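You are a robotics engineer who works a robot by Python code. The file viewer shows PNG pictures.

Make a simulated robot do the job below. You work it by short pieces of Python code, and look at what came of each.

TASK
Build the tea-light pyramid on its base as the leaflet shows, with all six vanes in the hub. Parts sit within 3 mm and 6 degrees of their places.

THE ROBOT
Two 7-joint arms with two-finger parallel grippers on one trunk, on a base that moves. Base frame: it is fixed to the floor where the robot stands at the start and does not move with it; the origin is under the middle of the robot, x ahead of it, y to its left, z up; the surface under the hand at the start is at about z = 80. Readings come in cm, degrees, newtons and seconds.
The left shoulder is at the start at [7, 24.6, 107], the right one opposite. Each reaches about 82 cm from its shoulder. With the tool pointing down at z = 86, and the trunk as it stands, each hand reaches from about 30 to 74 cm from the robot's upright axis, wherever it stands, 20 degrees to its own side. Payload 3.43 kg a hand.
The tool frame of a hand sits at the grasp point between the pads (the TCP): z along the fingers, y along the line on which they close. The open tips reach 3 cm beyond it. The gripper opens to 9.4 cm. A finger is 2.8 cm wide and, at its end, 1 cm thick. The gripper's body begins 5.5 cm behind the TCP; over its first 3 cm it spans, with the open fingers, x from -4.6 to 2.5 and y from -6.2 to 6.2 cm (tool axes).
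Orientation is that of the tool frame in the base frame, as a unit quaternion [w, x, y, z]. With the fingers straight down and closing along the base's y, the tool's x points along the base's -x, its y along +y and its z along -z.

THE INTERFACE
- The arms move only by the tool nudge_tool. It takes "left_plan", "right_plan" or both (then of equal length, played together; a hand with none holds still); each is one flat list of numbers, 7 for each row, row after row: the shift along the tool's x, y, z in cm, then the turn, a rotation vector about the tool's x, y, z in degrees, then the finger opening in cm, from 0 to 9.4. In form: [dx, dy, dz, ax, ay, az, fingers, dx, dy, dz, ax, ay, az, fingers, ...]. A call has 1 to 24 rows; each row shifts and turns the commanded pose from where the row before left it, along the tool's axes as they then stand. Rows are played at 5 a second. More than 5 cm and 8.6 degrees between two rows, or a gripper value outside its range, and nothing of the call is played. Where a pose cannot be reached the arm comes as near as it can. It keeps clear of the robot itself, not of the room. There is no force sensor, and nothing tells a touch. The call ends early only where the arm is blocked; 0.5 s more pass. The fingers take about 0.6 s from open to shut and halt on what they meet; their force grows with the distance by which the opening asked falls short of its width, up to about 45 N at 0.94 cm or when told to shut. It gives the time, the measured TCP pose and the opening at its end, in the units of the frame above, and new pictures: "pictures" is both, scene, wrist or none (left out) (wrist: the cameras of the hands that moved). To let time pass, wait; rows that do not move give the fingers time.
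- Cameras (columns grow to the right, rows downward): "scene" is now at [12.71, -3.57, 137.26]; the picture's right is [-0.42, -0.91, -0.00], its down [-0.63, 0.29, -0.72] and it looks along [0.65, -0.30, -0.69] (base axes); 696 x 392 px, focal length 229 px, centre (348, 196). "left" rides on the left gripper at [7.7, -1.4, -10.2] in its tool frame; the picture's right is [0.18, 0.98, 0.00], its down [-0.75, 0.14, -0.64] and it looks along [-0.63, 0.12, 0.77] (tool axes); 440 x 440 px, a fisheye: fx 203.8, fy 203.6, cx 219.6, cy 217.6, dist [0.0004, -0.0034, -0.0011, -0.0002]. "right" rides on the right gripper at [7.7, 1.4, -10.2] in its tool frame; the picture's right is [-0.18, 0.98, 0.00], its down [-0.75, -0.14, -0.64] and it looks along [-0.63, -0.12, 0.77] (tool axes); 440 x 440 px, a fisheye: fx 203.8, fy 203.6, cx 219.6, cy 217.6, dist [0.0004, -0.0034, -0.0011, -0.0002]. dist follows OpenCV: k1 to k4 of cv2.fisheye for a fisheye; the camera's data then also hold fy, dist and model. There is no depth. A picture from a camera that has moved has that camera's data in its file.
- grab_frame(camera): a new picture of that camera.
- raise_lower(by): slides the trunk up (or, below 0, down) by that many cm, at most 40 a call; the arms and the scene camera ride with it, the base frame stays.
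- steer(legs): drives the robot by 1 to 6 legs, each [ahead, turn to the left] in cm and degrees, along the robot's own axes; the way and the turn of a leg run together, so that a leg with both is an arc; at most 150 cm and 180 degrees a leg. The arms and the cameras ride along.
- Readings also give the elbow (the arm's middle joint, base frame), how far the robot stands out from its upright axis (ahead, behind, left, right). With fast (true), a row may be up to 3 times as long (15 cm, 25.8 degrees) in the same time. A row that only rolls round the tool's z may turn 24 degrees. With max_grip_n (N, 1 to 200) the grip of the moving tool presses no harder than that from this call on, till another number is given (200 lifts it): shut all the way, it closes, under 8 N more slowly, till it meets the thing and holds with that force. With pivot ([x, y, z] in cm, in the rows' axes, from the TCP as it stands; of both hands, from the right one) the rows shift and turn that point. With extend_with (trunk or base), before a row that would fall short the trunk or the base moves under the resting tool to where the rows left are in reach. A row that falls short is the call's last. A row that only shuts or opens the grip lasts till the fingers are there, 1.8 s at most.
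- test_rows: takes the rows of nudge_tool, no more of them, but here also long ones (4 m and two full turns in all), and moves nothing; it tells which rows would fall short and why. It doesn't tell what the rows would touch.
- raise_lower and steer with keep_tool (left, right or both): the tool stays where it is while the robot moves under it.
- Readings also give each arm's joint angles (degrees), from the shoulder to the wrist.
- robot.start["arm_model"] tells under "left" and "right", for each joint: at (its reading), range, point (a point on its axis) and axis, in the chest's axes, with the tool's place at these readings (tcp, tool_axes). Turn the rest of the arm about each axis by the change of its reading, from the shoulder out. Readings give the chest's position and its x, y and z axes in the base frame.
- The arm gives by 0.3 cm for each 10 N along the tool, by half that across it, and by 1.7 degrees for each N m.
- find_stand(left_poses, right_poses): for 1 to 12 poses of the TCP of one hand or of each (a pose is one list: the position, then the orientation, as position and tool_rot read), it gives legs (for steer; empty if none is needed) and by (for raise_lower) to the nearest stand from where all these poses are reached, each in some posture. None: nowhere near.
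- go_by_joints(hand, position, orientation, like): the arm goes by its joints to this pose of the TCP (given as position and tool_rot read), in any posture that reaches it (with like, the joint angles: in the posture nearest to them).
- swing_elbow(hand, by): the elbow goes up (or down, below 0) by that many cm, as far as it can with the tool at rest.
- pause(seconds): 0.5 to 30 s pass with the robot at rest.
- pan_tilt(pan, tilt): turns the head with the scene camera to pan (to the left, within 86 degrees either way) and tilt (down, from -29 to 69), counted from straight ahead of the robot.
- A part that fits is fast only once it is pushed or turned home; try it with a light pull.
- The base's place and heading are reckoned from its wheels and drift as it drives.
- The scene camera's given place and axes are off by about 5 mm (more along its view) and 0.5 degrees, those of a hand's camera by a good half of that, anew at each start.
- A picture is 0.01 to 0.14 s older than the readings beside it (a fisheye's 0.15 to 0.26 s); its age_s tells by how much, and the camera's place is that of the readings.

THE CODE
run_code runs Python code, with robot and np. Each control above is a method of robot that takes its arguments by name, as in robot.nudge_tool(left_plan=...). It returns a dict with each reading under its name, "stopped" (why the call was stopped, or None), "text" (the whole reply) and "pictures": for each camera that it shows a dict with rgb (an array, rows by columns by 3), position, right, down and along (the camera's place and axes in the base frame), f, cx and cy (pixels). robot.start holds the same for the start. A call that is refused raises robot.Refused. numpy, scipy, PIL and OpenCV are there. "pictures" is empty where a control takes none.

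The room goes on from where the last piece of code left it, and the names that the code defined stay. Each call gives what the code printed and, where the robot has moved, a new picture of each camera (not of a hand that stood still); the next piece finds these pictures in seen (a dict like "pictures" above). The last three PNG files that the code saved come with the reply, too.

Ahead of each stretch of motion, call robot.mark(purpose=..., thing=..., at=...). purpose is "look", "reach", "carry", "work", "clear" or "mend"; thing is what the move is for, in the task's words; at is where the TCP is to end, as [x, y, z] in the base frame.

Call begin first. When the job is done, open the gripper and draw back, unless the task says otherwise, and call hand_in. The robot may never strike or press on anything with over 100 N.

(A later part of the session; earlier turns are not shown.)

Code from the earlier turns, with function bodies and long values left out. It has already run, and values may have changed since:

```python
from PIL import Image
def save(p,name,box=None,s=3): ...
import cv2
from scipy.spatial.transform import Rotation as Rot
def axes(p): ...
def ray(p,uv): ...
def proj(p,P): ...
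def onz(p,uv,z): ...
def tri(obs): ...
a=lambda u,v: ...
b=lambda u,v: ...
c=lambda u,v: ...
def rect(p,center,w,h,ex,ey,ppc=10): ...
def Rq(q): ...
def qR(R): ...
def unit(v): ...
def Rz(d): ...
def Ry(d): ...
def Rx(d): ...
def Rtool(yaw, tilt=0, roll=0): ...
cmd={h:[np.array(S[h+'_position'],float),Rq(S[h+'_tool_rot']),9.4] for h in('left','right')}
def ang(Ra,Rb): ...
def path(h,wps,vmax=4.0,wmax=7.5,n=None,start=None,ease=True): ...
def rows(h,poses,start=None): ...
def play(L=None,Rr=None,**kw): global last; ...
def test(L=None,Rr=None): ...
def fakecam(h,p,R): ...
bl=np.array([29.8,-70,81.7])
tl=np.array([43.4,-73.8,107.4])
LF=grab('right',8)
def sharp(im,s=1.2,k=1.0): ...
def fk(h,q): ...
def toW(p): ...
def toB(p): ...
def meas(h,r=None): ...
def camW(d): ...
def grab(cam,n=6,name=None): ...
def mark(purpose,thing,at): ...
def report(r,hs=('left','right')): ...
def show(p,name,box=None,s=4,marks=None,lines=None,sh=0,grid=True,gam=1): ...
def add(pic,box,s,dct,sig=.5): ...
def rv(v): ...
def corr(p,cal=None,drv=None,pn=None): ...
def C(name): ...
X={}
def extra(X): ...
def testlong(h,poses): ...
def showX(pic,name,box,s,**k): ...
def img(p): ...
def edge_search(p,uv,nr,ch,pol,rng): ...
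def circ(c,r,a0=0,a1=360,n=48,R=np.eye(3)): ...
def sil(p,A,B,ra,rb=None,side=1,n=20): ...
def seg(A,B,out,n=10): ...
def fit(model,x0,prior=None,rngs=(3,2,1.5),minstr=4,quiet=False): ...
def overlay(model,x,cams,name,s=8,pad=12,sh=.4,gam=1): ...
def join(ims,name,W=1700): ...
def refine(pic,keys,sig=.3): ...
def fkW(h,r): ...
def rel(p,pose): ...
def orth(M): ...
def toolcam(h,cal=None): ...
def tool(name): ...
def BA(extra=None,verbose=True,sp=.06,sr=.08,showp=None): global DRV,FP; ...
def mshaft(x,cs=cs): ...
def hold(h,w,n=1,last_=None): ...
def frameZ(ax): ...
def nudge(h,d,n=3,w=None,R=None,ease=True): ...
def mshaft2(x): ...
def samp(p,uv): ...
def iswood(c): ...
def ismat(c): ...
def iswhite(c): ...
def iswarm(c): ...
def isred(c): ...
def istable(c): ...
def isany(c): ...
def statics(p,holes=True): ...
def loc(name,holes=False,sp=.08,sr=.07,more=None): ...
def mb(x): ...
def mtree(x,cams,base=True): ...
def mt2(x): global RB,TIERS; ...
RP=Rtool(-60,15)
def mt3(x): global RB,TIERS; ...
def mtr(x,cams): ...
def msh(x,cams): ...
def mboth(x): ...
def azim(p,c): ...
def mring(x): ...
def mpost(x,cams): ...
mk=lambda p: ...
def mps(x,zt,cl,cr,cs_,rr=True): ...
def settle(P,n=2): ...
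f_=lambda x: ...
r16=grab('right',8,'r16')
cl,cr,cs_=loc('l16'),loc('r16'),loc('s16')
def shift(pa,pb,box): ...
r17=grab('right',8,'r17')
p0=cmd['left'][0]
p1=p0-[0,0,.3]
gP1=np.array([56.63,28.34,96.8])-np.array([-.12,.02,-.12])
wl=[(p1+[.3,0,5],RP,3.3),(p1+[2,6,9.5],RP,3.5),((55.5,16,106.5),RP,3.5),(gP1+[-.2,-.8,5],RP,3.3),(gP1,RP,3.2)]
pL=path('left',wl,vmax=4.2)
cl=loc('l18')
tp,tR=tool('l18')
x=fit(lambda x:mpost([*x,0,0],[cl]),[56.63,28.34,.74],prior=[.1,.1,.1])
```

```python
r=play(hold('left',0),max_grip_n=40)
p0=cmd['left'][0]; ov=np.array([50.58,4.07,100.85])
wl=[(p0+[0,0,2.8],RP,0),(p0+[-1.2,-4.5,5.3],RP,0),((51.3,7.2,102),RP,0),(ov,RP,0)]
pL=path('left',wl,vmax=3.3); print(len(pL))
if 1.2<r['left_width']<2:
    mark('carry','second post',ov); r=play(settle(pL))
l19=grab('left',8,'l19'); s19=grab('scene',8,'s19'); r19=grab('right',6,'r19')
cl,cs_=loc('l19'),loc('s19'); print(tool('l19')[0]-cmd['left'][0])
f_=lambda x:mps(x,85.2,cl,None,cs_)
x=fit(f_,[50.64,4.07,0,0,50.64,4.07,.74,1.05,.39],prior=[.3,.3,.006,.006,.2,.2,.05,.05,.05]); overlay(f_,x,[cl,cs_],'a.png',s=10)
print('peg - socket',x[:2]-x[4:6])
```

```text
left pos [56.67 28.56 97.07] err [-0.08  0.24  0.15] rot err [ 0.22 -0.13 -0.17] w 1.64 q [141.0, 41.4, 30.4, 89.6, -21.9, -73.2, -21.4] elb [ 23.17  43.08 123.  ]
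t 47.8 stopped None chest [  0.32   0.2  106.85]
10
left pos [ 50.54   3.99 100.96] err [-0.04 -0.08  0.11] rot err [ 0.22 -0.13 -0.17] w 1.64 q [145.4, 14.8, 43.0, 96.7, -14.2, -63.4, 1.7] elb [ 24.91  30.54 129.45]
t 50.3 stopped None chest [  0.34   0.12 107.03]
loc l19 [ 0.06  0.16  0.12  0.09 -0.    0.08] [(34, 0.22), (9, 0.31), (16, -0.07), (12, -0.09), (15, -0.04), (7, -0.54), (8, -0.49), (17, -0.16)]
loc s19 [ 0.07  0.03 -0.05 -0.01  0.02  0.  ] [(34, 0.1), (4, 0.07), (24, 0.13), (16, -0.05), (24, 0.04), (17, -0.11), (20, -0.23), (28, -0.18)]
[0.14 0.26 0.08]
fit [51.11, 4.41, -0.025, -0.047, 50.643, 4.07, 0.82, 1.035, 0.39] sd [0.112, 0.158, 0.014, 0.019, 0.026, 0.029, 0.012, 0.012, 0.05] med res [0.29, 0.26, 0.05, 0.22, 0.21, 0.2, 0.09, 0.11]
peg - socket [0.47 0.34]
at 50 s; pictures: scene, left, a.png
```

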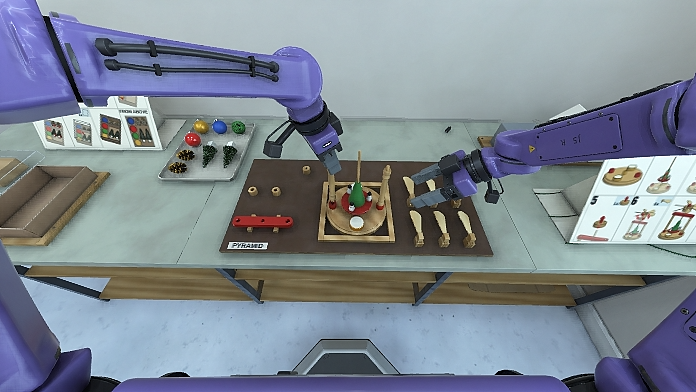

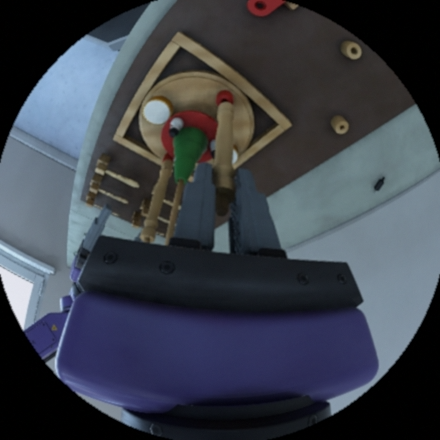

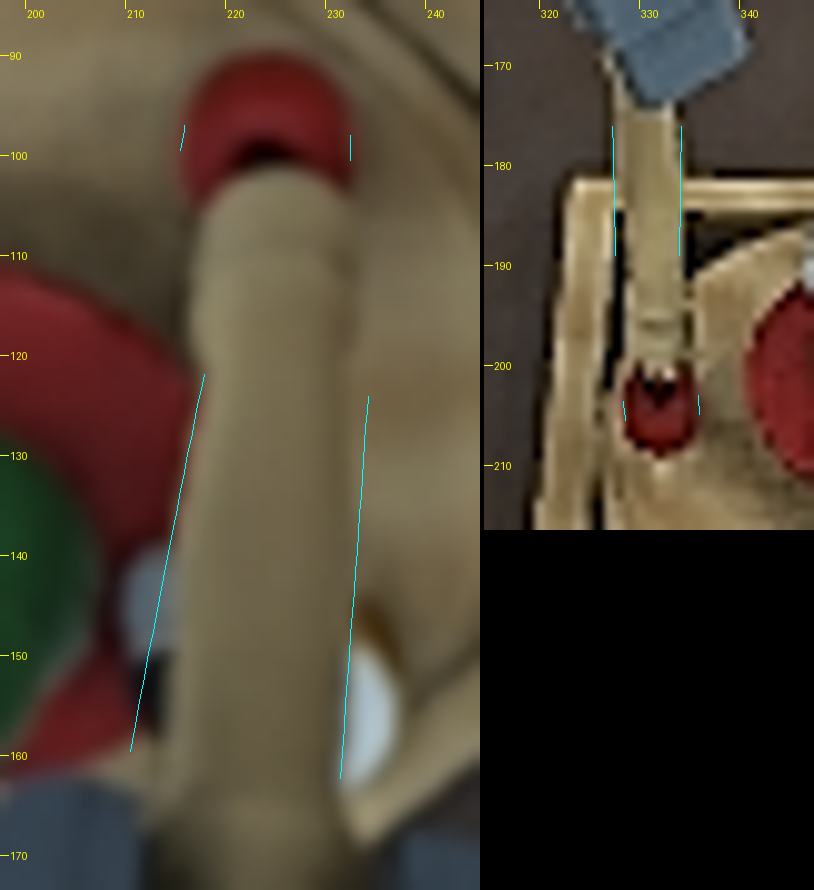

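```python
def msho(x,cl,cs_):
    c=np.array(x[:3]); s=np.array([x[3],x[4],84.7]); out=[]
    for p in(cl,cs_):
        a=azim(p,c); out.append((p,circ(c,.84,a-65,a+65,16),'G',-1))
        out.append((p,circ(s-[0,0,1.55],1.045,a-75,a+75,16),'G',1))
        for sd in(1,-1): out.append((p,sil(p,s-[0,0,1.3],s-[0,0,.2],1.045,side=sd,n=6),'G',1))
    for sd in(1,-1): out.append((cs_,sil(cs_,c+[0,0,3.5],c+[0,0,8.5],x[5],side=sd),'R',-1))
    return out
a1,a2=C('l15'),C('s15')
x=fit(lambda x:msho(x,a1,a2)[:-2],[50.6,-9.15,86.2,50.6,-9.12,.74],prior=[.3,.3,.08,.2,.2,.05],rngs=(2,1.5,1.2)); print('ref',x[:2]-x[3:5],tool('l15')[0],tool('l16')[0])
f_=lambda x:msho(x,cl,cs_)
x=fit(f_,[50.7,4.15,86.7,50.64,4.07,.74],prior=[.3,.3,.08,.2,.2,.05],rngs=(2,1.5,1.2)); print('now',x[:2]-x[3:5],tool('l19')[0]); overlay(f_,x,[cl,cs_],'a.png',s=14)
```

```text
fit [50.582, -9.146, 86.167, 50.569, -9.084, 0.74] sd [0.026, 0.024, 0.067, 0.012, 0.016, 0.05] med res [0.05, 0.07, 0.06, 0.66, 0.3, 0.1, 0.1, 0.32]
ref [ 0.01 -0.06] [ 50.51  -9.19 100.3 ] [50.52 -9.13 98.81]
fit [50.979, 3.975, 85.895, 50.624, 4.096, 0.738] sd [0.028, 0.016, 0.063, 0.011, 0.012, 0.018] med res [0.07, 0.06, 0.11, 0.21, 0.2, 0.08, 0.18, 0.03, 0.14, 0.2]
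now [ 0.35 -0.12] [ 50.72   4.33 100.93]
at 50 s; pictures: a.png
```

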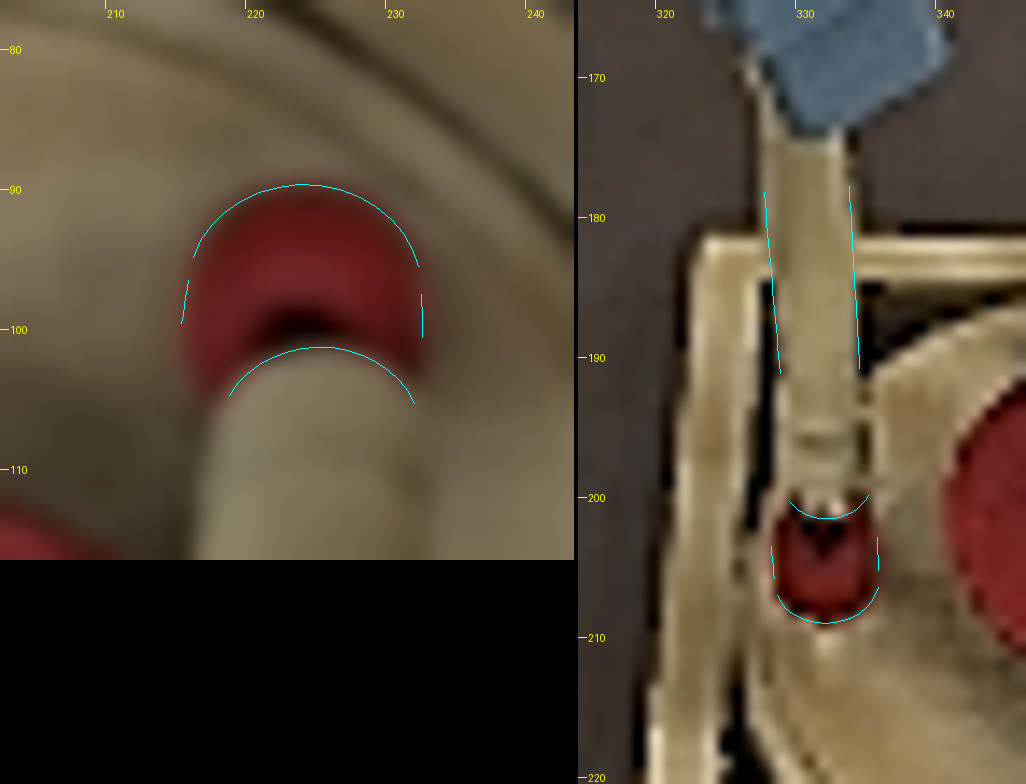

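```python
def msho2(x,z):
    m=msho([x[0],x[1],z,x[2],x[3],x[4]],cl,cs_); del m[4]; return m
for z in(86.55,86.7):
    f_=lambda x:msho2(x,z)
    x=fit(f_,[50.75,4.2,50.64,4.07,.74],prior=[.3,.3,.2,.2,.05],rngs=(2,1.5,1.2)); print('now',x[:2]-x[2:4])
overlay(f_,x,[cl,cs_],'a.png',s=14)
```

```text
fit [50.795, 3.961, 50.624, 4.096, 0.74] sd [0.033, 0.021, 0.012, 0.012, 0.019] med res [0.48, 0.06, 0.11, 0.21, 0.08, 0.18, 0.03, 0.12, 0.21]
now [ 0.17 -0.13]
fit [50.775, 3.955, 50.624, 4.096, 0.741] sd [0.035, 0.021, 0.012, 0.012, 0.019] med res [0.56, 0.06, 0.11, 0.21, 0.08, 0.18, 0.03, 0.12, 0.23]
now [ 0.15 -0.14]
at 50 s; pictures: a.png
```

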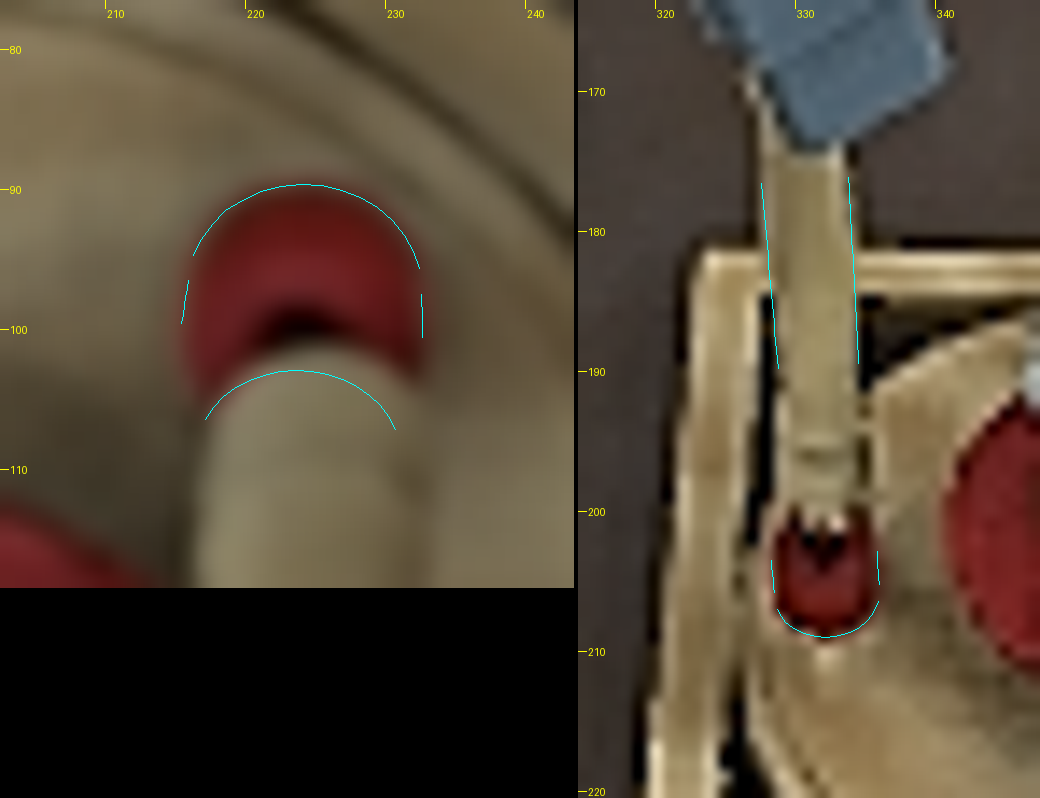

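```python
def msho3(x,z,p): return msho([x[0],x[1],z,x[2],x[3],.74],p,p)[:4]
for p,z,s0 in((C('l14'),87.2,X['sockR']),(C('l15'),86.19,X['sockR']),(C('l16'),84.7,X['sockR']),(cl,86.67,X['sockL'])):
    f_=lambda x:msho3(x,z,p)
    x=fit(f_,[s0[0]+.05,s0[1]+.1,s0[0],s0[1]],prior=[.3,.3,.2,.2],rngs=(2.5,1.5,1.2)); print('   off',x[:2]-x[2:4])
overlay(f_,x,[cl],'a.png',s=14)
for n,z in(('l15',86.19),('l19',86.67)): print(proj(C(n),[50.6,-9.1,z] if n=='l15' else [50.63,4.08,z]))
```

```text
fit [50.754, -8.932, 50.585, -9.093] sd [0.018, 0.022, 0.013, 0.019] med res [0.04, 0.09, 0.12, 0.57]
   off [0.17 0.16]
fit [50.579, -9.136, 50.566, -9.108] sd [0.016, 0.018, 0.014, 0.02] med res [0.06, 0.18, 0.06, 0.46]
   off [ 0.01 -0.03]
fit [50.578, -9.081, 50.582, -9.101] sd [0.015, 0.017, 0.013, 0.017] med res [0.05, 0.09, 0.24, 0.3]
   off [-0.    0.02]
fit [50.783, 4.233, 50.624, 4.099] sd [0.016, 0.018, 0.012, 0.014] med res [0.04, 0.06, 0.1, 0.22]
   off [0.16 0.13]
[227.03 107.77]
[223.56 107.95]
at 50 s; pictures: a.png
```

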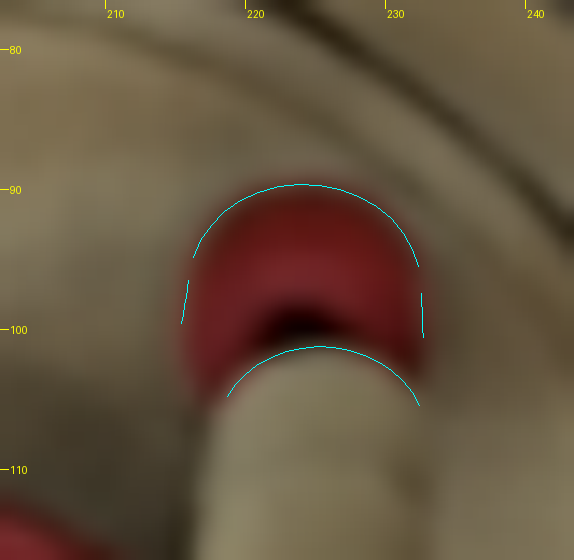

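```python
p0=cmd['left'][0]; d=np.array([-.16,-.14,0])
pL=[[p0+d-[0,0,z],RP,0] for z in(.1,.3,.7,1.3,1.9,2.35)]
mark('work','second post into its socket',pL[-1][0])
r=play(settle(pL))
l20=grab('left',8,'l20'); s20=grab('scene',8,'s20'); cl,cs_=loc('l20'),loc('s20'); print(tool('l20')[0],tool('l20')[0]-cmd['left'][0])
f_=lambda x:msho3(x,84.7,cl)
x=fit(f_,[50.63,4.08,50.63,4.08],prior=[.3,.3,.2,.2],rngs=(2.5,1.5,1.2)); print('   off',x[:2]-x[2:4])
join([show(cl,None,(190,70,270,230),6,sh=.5),show(cs_,None,(315,140,405,215),11)],'a.png')
```

```text
left pos [50.33  4.06 99.  ] err [-0.09  0.13  0.5 ] rot err [ 0.07 -0.2  -0.17] w 1.64 q [144.5, 14.3, 42.0, 98.6, -16.2, -59.6, 1.1] elb [ 25.32  30.16 128.66]
t 52.1 stopped None chest [  0.36   0.11 106.98]
loc l20 [ 0.11  0.03  0.06 -0.01 -0.1  -0.03] [(34, 0.28), (8, 0.03), (15, -0.18), (12, -0.02), (12, -0.07), (6, -0.72), (13, -0.14), (16, -0.04)]
loc s20 [ 0.05  0.05 -0.05 -0.01  0.02  0.01] [(31, 0.11), (4, 0.16), (24, 0.12), (16, -0.04), (24, 0.06), (17, -0.11), (20, -0.18), (28, -0.2)]
[50.37  4.11 98.94] [-0.05  0.18  0.44]
fit [50.577, 4.112, 50.63, 4.122] sd [0.017, 0.018, 0.014, 0.014] med res [0.12, 0.08, 0.66, 0.21]
   off [-0.05 -0.01]
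at 52 s; pictures: scene, left, a.png
```

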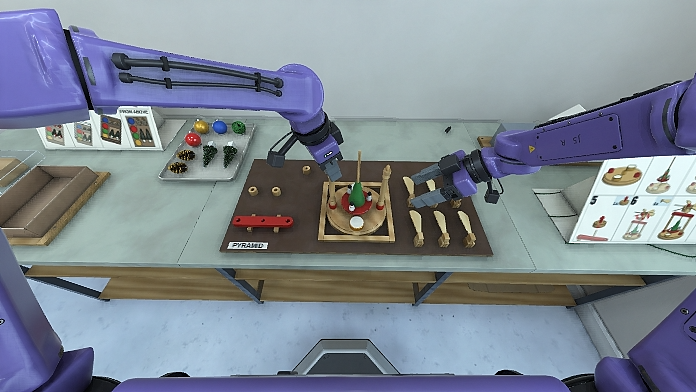

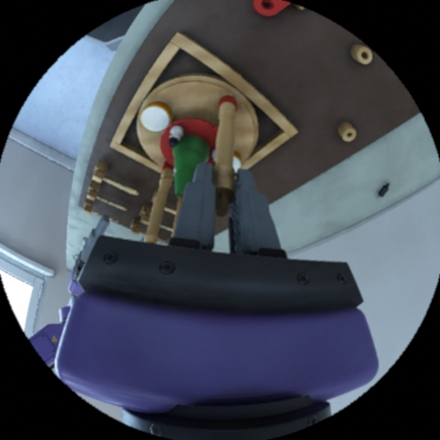

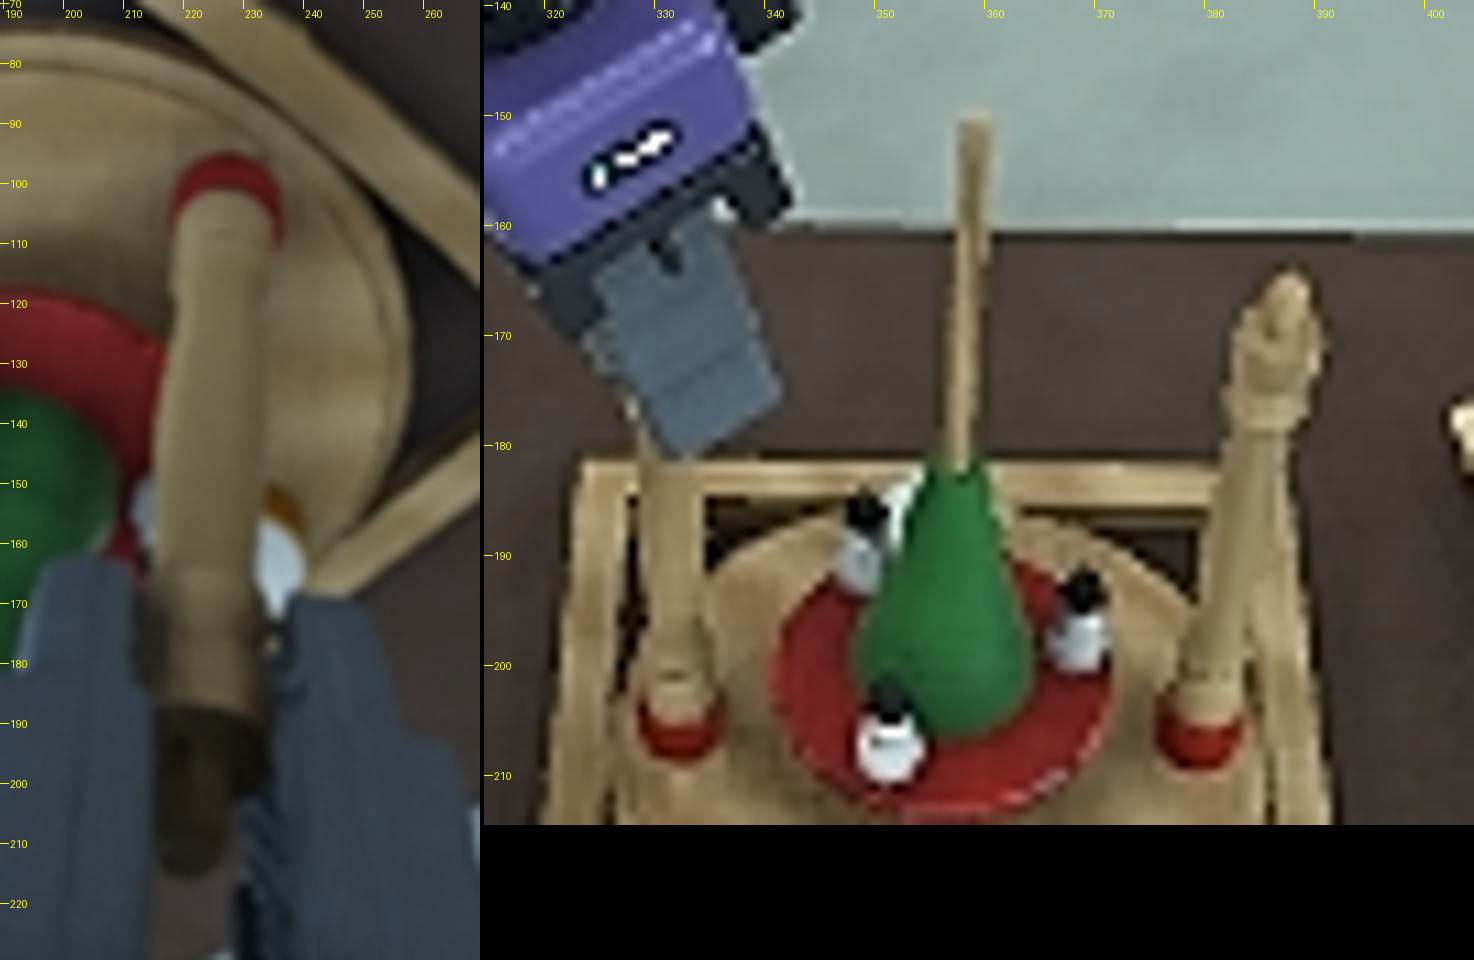

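```python
def mbeam(x,cams,holes=(-1,0,1),sides=True):
    c=np.array(x[:3]); R=Rz(x[3]); out=[]
    for p in cams:
        for k in holes: out.append((p,circ(c+R@[0,k*x[4],0],x[5] if k else x[6],n=20),'R',1))
        if sides:
            o=R.T@(np.array(p['position'])-c)
            for sg in(1,-1):
                dz=-x[8] if sg*o[0]>x[7] else 0
                out.append((p,seg(c+R@[sg*x[7],-6.3,dz],c+R@[sg*x[7],6.3,dz],R@[sg,0,0],24),'red',-1))
    return out
cams=[C('l18'),C('l12'),C('l1'),C('s20')]
xb=fit(lambda x:mbeam(x,cams),[45.3,22.27,83.69,0,6.58,.48,.39,1.3,1.1],prior=[.3,.3,.2,2,.1,.1,.1,.2,.3]); overlay(lambda x:mbeam(x,cams),xb,cams,'a.png',s=7)
RB_=Rtool(-90+xb[3],0)
r=testlong('left',[((50.4,4,105),RP),((45.3,22.3,95),RB_),((45.3,22.3,85),RB_),((45.3,22.3,100),RB_),((50.6,-2.5,108),RB_),((50.6,-2.5,100),RB_)])
```

```text
fit [45.455, 22.334, 83.554, -0.124, 6.577, 0.542, 0.428, 1.29, 1.059] sd [0.004, 0.01, 0.015, 0.051, 0.011, 0.006, 0.009, 0.006, 0.045] med res [0.11, 0.13, 0.39, 0.23, 0.13, 0.06, 0.28, 0.21, 0.09, 0.05, 0.34, 0.25, 0.23, 0.25, 0.18, 0.11, 0.18, 0.18, 0.13, 0.1]
every row is in reach
at 52 s; pictures: scene, a.png
```

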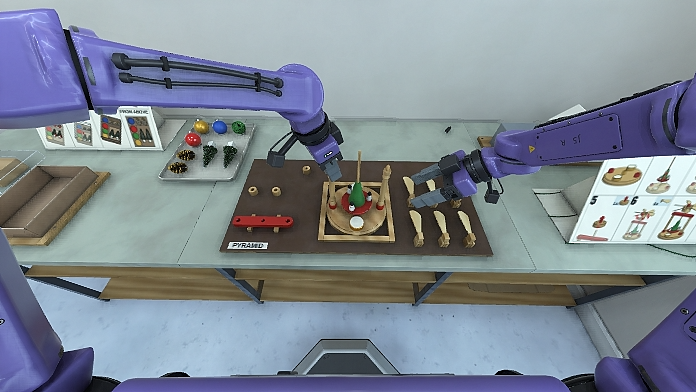

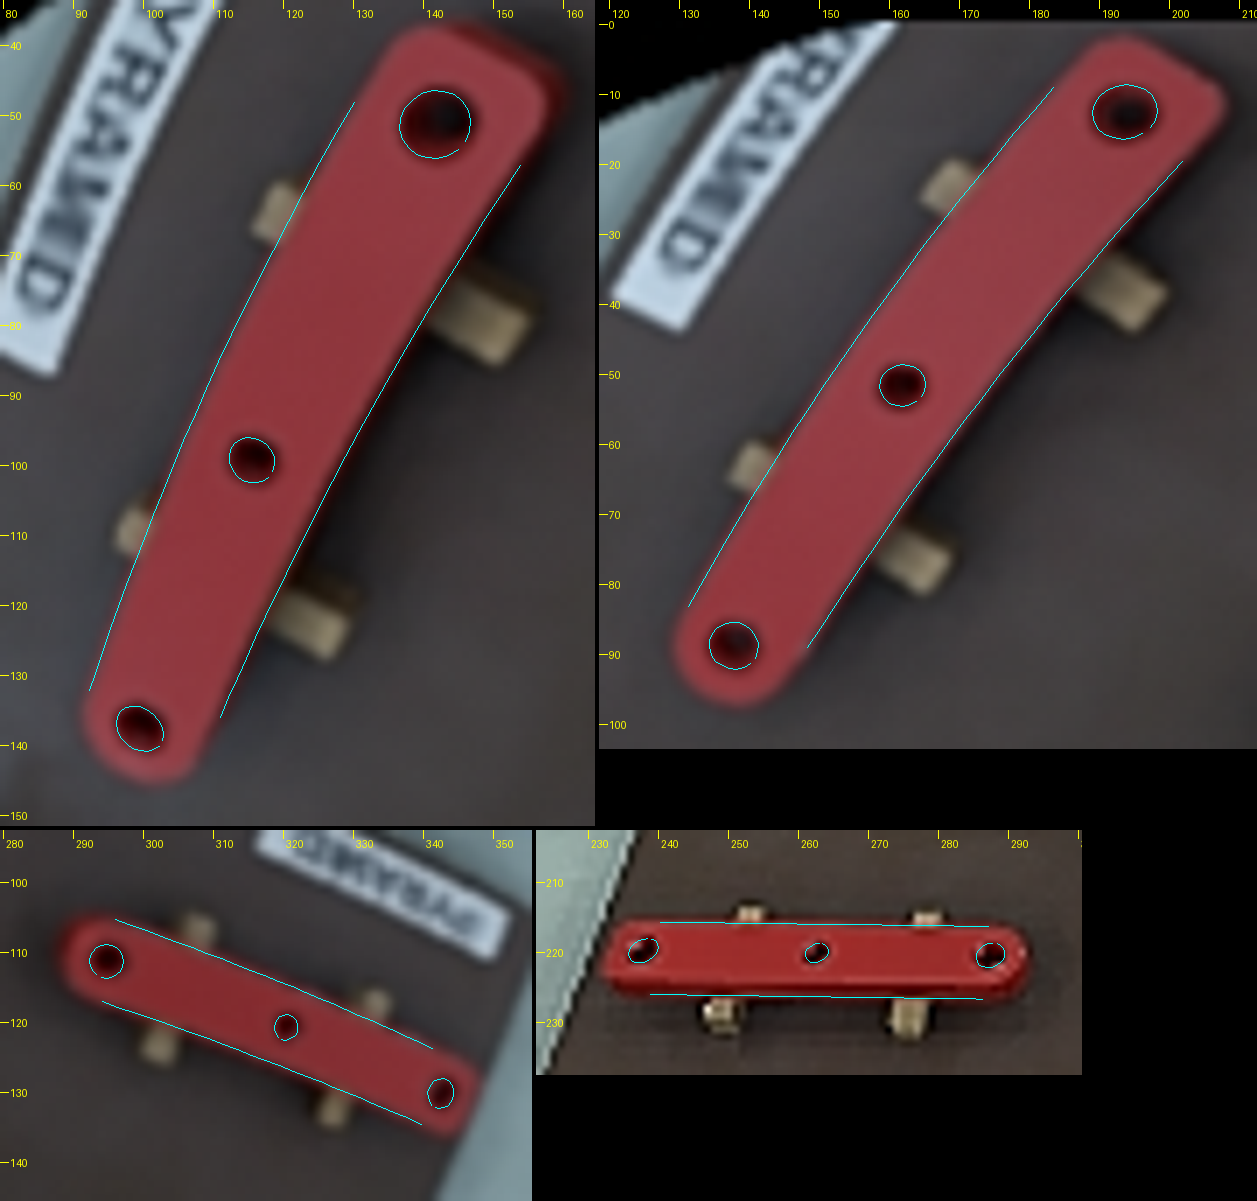

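```python
p0=cmd['left'][0]; p1=p0+[0,0,.35]
mark('clear','second post',p1+[0,0,6])
r=play([[p1,RP,0],[p1,RP,3.2]])
RB_=Rtool(-90.15,0); gB=np.array([45.45,22.33,85.1])-np.array([-.05,.15,0])
wl=[(p1+[0,.2,4.6],RP,3.6),((48.5,11.5,103.5),Rtool(-72,9),4.2),((45.9,20.5,94),Rtool(-88,1),4.6),(gB+[0,0,3],RB_,4.6),(gB,RB_,4.4)]
pL=path('left',wl,vmax=4); print(len(pL)); print(np.array([q[0] for q in pL]))
mark('reach','beam',gB)
r=play(settle(pL))
l21=grab('left',8,'l21'); s21=grab('scene',8,'s21'); cl,cs_=loc('l21'),loc('s21'); tp,tR=tool('l21'); print(tp-cmd['left'][0])
f_=lambda x:mbeam([x[0],x[1],x[2],x[3],6.58,x[4],x[5],x[6],1.1],[cl],holes=(0,1))
x=fit(f_,[45.45,22.33,83.55,-.12,.54,.43,1.29],prior=[.3,.3,.1,1,.05,.05,.05]); overlay(f_,x,[cl],'a.png',s=5,pad=30)
print('beam in tool',tR.T@(x[:3]-tp),np.degrees(Rot.from_matrix(tR@Rtool(-90+x[3]).T).as_rotvec()))
```

```text
left pos [50.28  3.98 99.11] err [-0.14  0.05  0.26] rot err [-0.   -0.03 -0.03] w 3.23 q [144.6, 14.3, 42.0, 98.7, -15.9, -59.8, 1.2] elb [ 25.24  30.15 129.23]
t 53.1 stopped None chest [  0.42   0.11 106.96]
10
[[ 50.42   3.99 101.93]
 [ 50.27   4.78 103.47]
 [ 49.15   9.09 103.5 ]
 [ 48.14  12.79 103.27]
 [ 47.26  15.81 101.16]
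 [ 46.47  18.46  97.76]
 [ 45.92  20.41  94.21]
 [ 45.59  21.78  90.66]
 [ 45.5   22.18  86.84]
 [ 45.5   22.18  85.1 ]]
left pos [45.61 22.32 84.99] err [ 0.11  0.14 -0.11] rot err [0.   0.   0.09] w 4.43 q [136.4, 37.7, 29.9, 115.0, -46.5, -63.6, -24.0] elb [ 25.38  41.59 122.4 ]
t 55.6 stopped None chest [  0.3    0.1  107.13]
loc l21 [-0.04 -0.12 -0.   -0.01  0.01 -0.  ] [(6, 0.03), (8, -0.02), (20, -0.03)]
loc s21 [ 0.08  0.03 -0.04 -0.01  0.03  0.01] [(36, 0.11), (4, -0.04), (24, 0.15), (17, -0.07), (24, 0.02), (17, -0.12), (26, -0.27), (8, -0.32)]
[-0.04  0.1  -0.14]
fit [45.415, 22.344, 83.419, -0.237, 0.626, 0.503, 1.304] sd [0.005, 0.008, 0.024, 0.047, 0.005, 0.009, 0.005] med res [0.18, 0.06, 0.09, 0.17]
beam in tool [ 0.07 -0.05  1.54] [-0.01 -0.1   0.29]
at 56 s; pictures: scene, left, a.png
```

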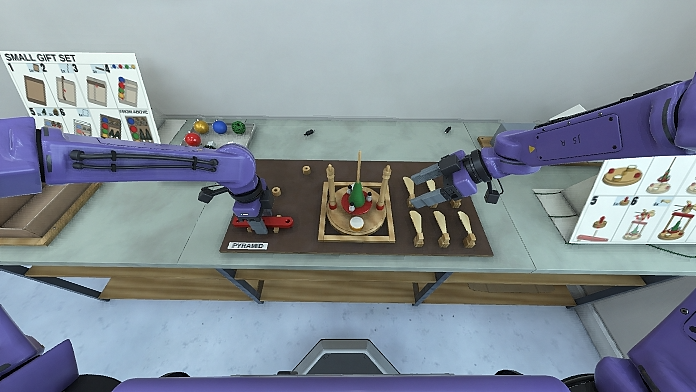

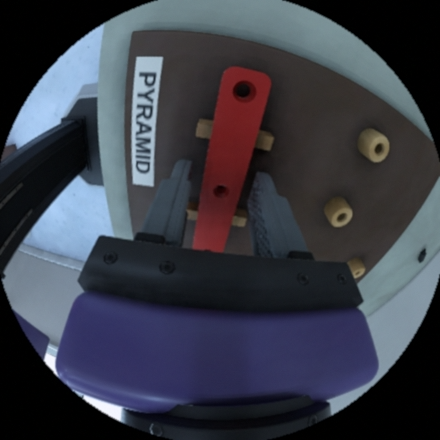

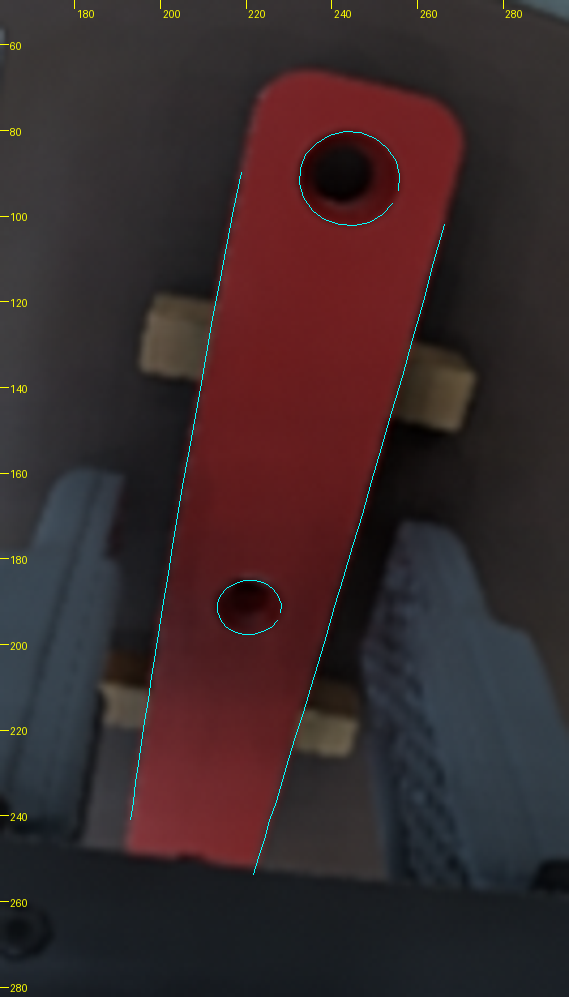

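```python
def view(p,uv,fov,up=(0,0,1),N=700,sh=.8):
    o,d=ray(p,uv); r=unit(np.cross(d,up)); dn=np.cross(d,r); t=np.linspace(-1,1,N)*np.tan(np.radians(fov/2))
    G=o+d+t[None,:,None]*r+t[:,None,None]*dn; m=proj(p,G).astype(np.float32)
    return Image.fromarray(cv2.remap(sharp(img(p),1.2,sh),m[...,0],m[...,1],cv2.INTER_CUBIC))
def plane(p,c,w,h,ex,ey,ppc,sh=.8):
    q=dict(p); q['rgb']=sharp(img(p),1.2,sh); return Image.fromarray(rect(q,c,w,h,ex,ey,ppc))
blW,tlW=toW(bl),toW(tl); up=unit([tlW[0]-blW[0],0,tlW[2]-blW[2]]); print(blW,tlW)
cW=blW+up*7+np.array([0,-31,0])
LFW=camW(LF)
join([plane(C('r1'),cW,26,18,(0,-1,0),-up,45),plane(LFW,cW,26,18,(0,-1,0),-up,45)],'a.png',W=1300)
```

```text
[ 41.07 -58.15  81.7 ] [ 55.16 -57.31 107.4 ]
at 56 s; pictures: a.png
```

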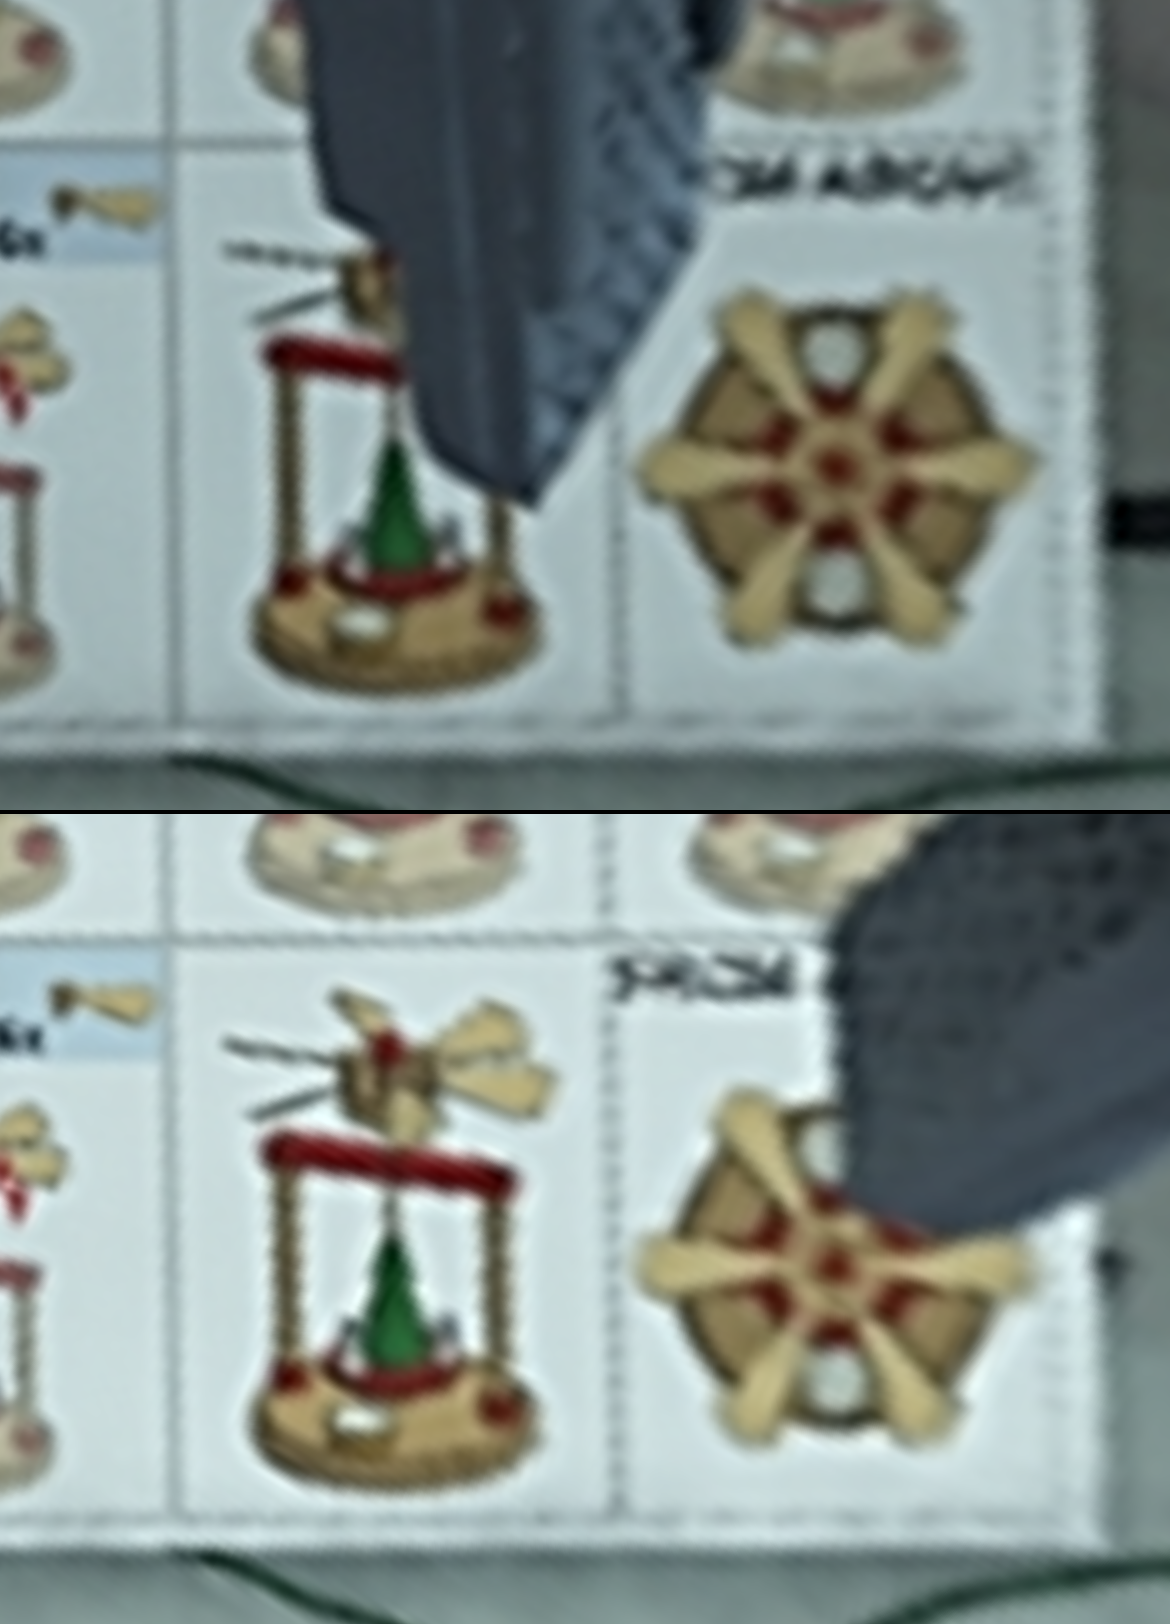

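```python
r=play(hold('left',0),max_grip_n=35)
p0=cmd['left'][0]; RB2=Rtool(-90.35,0); ovB=np.array([50.61,-2.52,106.5])-np.array([0,.2,0])
wl=[(p0+[0,0,4],RB_,0),((45.7,20,97),RB_,0),((46.2,13,105.3),RB_,0),((49,2,107.3),RB2,0),(ovB,RB2,0)]
pL=path('left',wl,vmax=3.5); print(len(pL)); print(np.array([q[0] for q in pL]))
RH=Rtool(10,10); preH=np.array([65.8,-33.5,85])-7*RH[:,2]
pR=path('right',[((55,-27,95),Rtool(45,27),7.2),(preH,RH,7.5)],n=len(pL)); n=max(len(pL),len(pR))
pL=path('left',wl,n=n); test(pL,pR)
if 2.2<r['left_width']<2.8:
    mark('carry','beam',ovB); r=play(settle(pL),settle(pR))
l22=grab('left',8,'l22'); s22=grab('scene',8,'s22'); r22=grab('right',8,'r22'); cl,cs_,cr=loc('l22'),loc('s22'),loc('r22'); tp,tR=tool('l22'); print(tp-cmd['left'][0])
join([show(cl,None,(170,50,290,260),5,sh=.5,gam=.8),show(cs_,None,(305,120,415,215),10)],'a.png',W=1800)
```

```text
left pos [45.57 22.32 85.03] err [ 0.07  0.14 -0.07] rot err [ 0.03 -0.16  0.09] w 2.52 q [136.6, 37.7, 29.8, 115.1, -46.5, -63.6, -24.0] elb [ 25.14  41.47 122.6 ]
t 56.9 stopped None chest [  0.3    0.07 107.13]
13
[[ 45.5   22.18  87.09]
 [ 45.51  22.1   90.35]
 [ 45.58  21.32  93.63]
 [ 45.69  20.13  96.69]
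 [ 45.79  18.61  99.66]
 [ 45.92  16.49 102.59]
 [ 46.1   14.04 104.78]
 [ 46.44  11.4  105.83]
 [ 47.16   8.29 106.6 ]
 [ 48.11   4.96 107.13]
 [ 49.08   1.74 107.3 ]
 [ 50.11  -1.34 106.86]
 [ 50.61  -2.72 106.5 ]]
every row is in reach
left pos [ 50.65  -2.8  106.61] err [ 0.04 -0.08  0.11] rot err [-0.07 -0.09 -0.03] w 2.52 q [140.0, -3.3, 50.5, 69.3, 1.7, -98.1, -12.6] elb [ 26.89  21.26 127.96]
right pos [ 64.77 -33.83  91.7 ] err [ 0.17 -0.11 -0.19] rot err [-0.16  0.06  0.  ] w 7.48 q [125.7, -8.1, -30.3, 68.8, 57.3, -68.2, -21.0] elb [ 32.44 -21.71 121.72]
t 60.5 stopped None chest [  0.31   0.06 107.11]
loc l22 [ 0.16  0.07 -0.1   0.03  0.02 -0.01] [(35, -0.08), (13, 0.36), (24, -0.04), (7, 0.08), (24, -0.15), (24, 0.06), (12, -0.34), (19, -0.34)]
loc s22 [ 0.09  0.05 -0.07 -0.04  0.03  0.02] [(35, 0.11), (4, 0.4), (24, 0.15), (16, -0.07), (24, 0.04), (25, -0.05), (27, -0.26), (30, -0.19)]
loc r22 [-0.    0.04 -0.18 -0.01  0.02 -0.  ] [(7, 0.08), (10, -0.02), (19, -0.15)]
[-0.    0.04 -0.02]
at 61 s; pictures: scene, right, left, a.png
```

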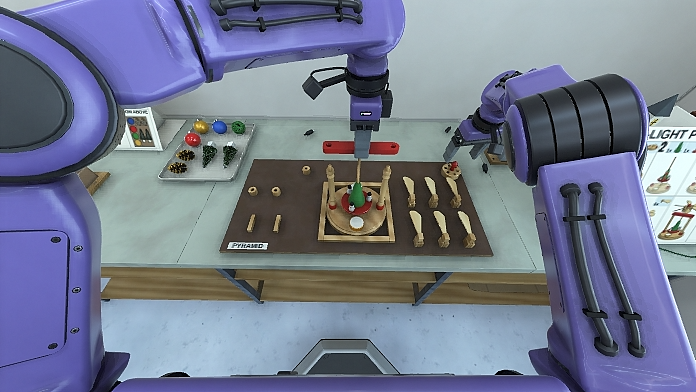

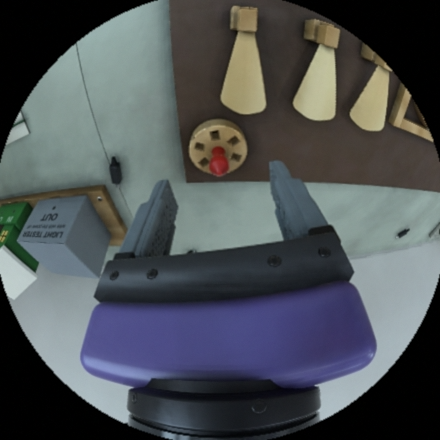

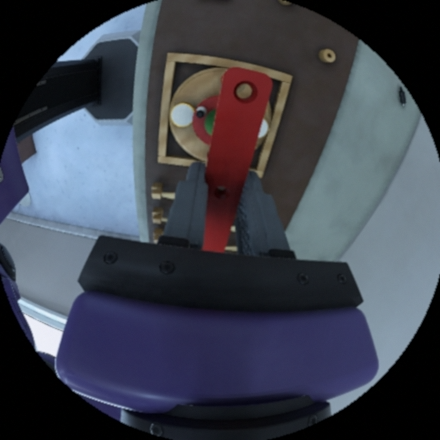

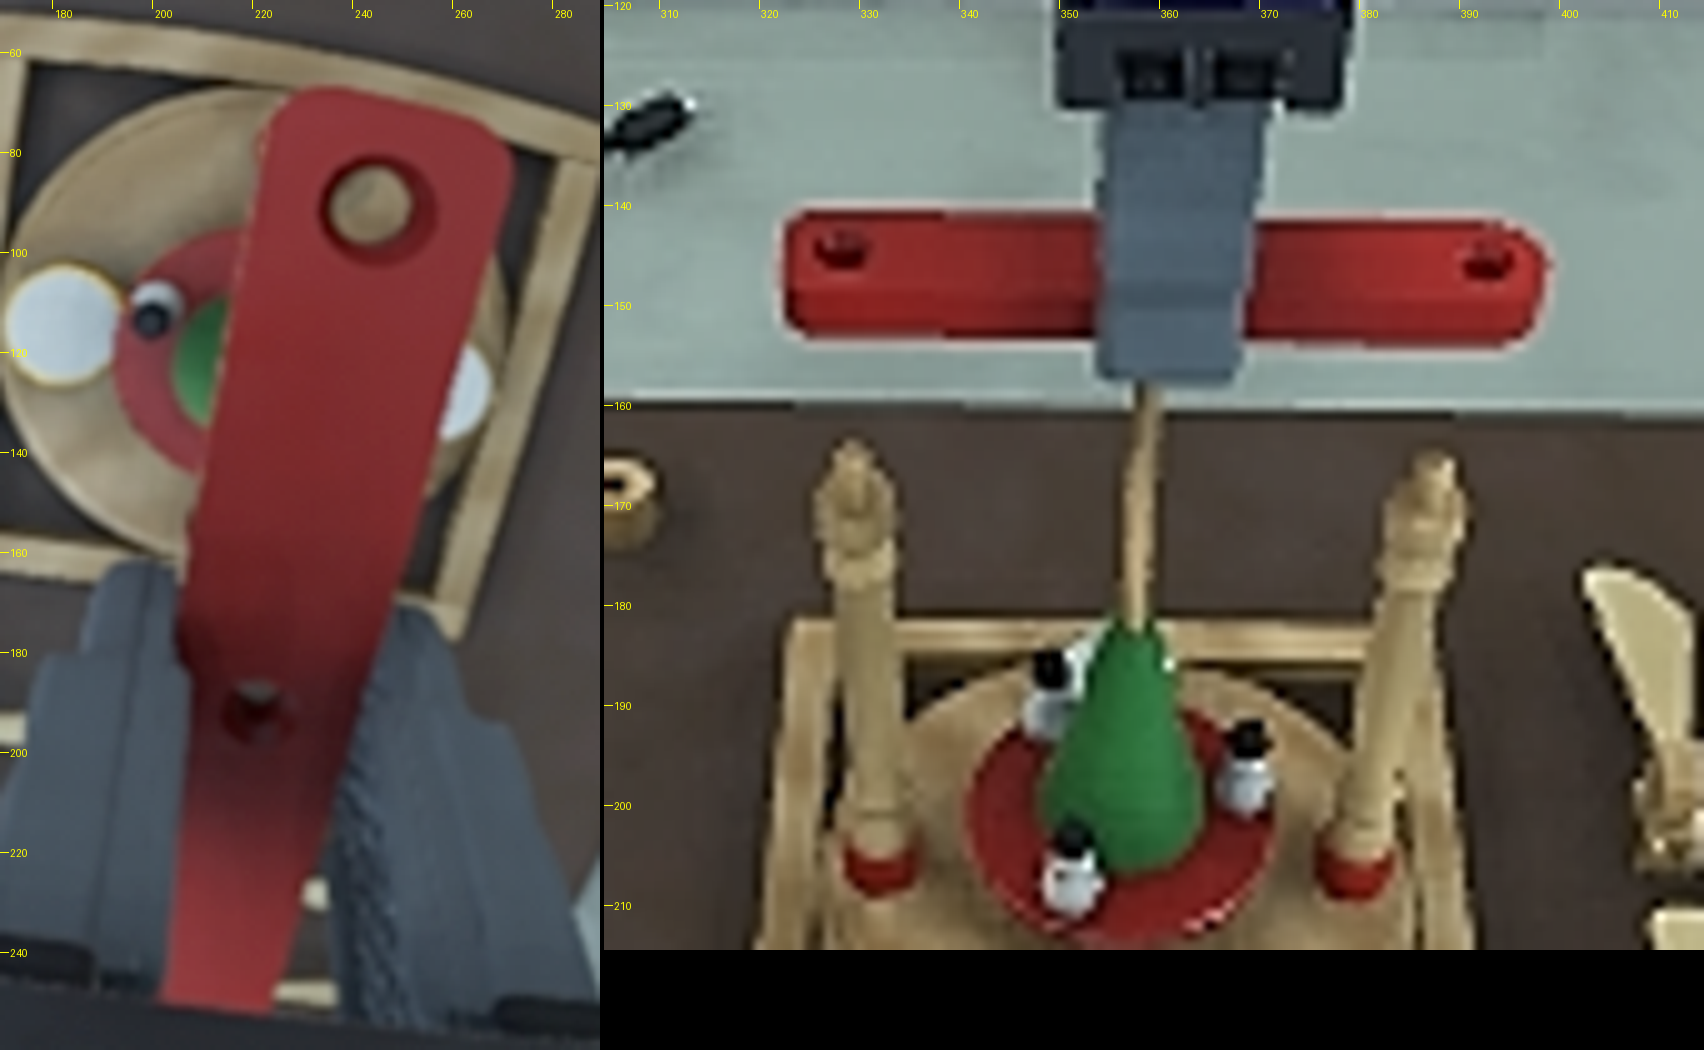

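```python
def mb2(x):
    return mbeam([x[0],x[1],x[2],x[3],6.58,.626,.503,1.30,1.1],[cl],holes=(0,1))+mbeam([x[0],x[1],x[2],x[3],6.58,x[4],.5,1.30,x[5]],[cs_],holes=(-1,1))
xb=fit(mb2,[50.61,-2.62,104.94,-.3,.55,1.1],prior=[.3,.3,.15,1,.1,.1]); overlay(mb2,xb,[cl,cs_],'a.png',s=7)
print('in tool',tR.T@(xb[:3]-tp))
def mrod(x,p,z0,z1,r,ch='R',pol=-1):
    return [(p,sil(p,[x[0],x[1],z0],[x[0],x[1],z1],r,side=sd),ch,pol) for sd in(1,-1)]
s20c=C('s20'); s21c=C('s21')
for nm,p in(('s20',s20c),('s21',s21c),('s22',cs_)):
    print(nm,'shaft'); fit(lambda x:mrod([50.62,x[0]],p,97,100.2,x[1]),[-2.52,.3])
    print(' postR'); fit(lambda x:mrod([50.58,x[0]],p,96.4,97.8,x[1]),[-9.11,.84])
    if nm!='s20': print(' postL'); fit(lambda x:mrod([50.63,x[0]],p,96.4,97.8,x[1]),[4.09,.84])
mk=[proj(s21c,q) for q in([50.62,-2.52,103.15],[50.63,4.09,99.25],[50.58,-9.11,99.25])]
show(s21c,'b.png',(315,140,400,190),16,marks=mk)
```

```text
fit [50.637, -2.631, 105.001, -0.433, 0.605, 1.195] sd [0.008, 0.008, 0.021, 0.067, 0.021, 0.028] med res [0.44, 0.14, 0.18, 0.29, 0.13, 0.15, 0.11, 0.06]
in tool [0.05 0.02 1.48]
s20 shaft
fit [-2.482, 0.237] sd [0.016, 0.016] med res [0.29, 0.07]
 postR
fit [-9.124, 0.913] sd [0.016, 0.015] med res [0.12, 0.12]
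s21 shaft
fit [-2.49, 0.269] sd [0.016, 0.016] med res [0.28, 0.14]
 postR
fit [-9.083, 0.905] sd [0.015, 0.015] med res [0.11, 0.14]
 postL
fit [4.074, 0.853] sd [0.014, 0.014] med res [0.05, 0.1]
s22 shaft
fit [-2.481, 0.29] sd [0.017, 0.017] med res [0.09, 0.24]
 postR
fit [-9.107, 0.896] sd [0.017, 0.016] med res [0.17, 0.18]
 postL
fit [4.096, 0.898] sd [0.014, 0.014] med res [0.09, 0.06]
at 61 s; pictures: a.png, b.png
```

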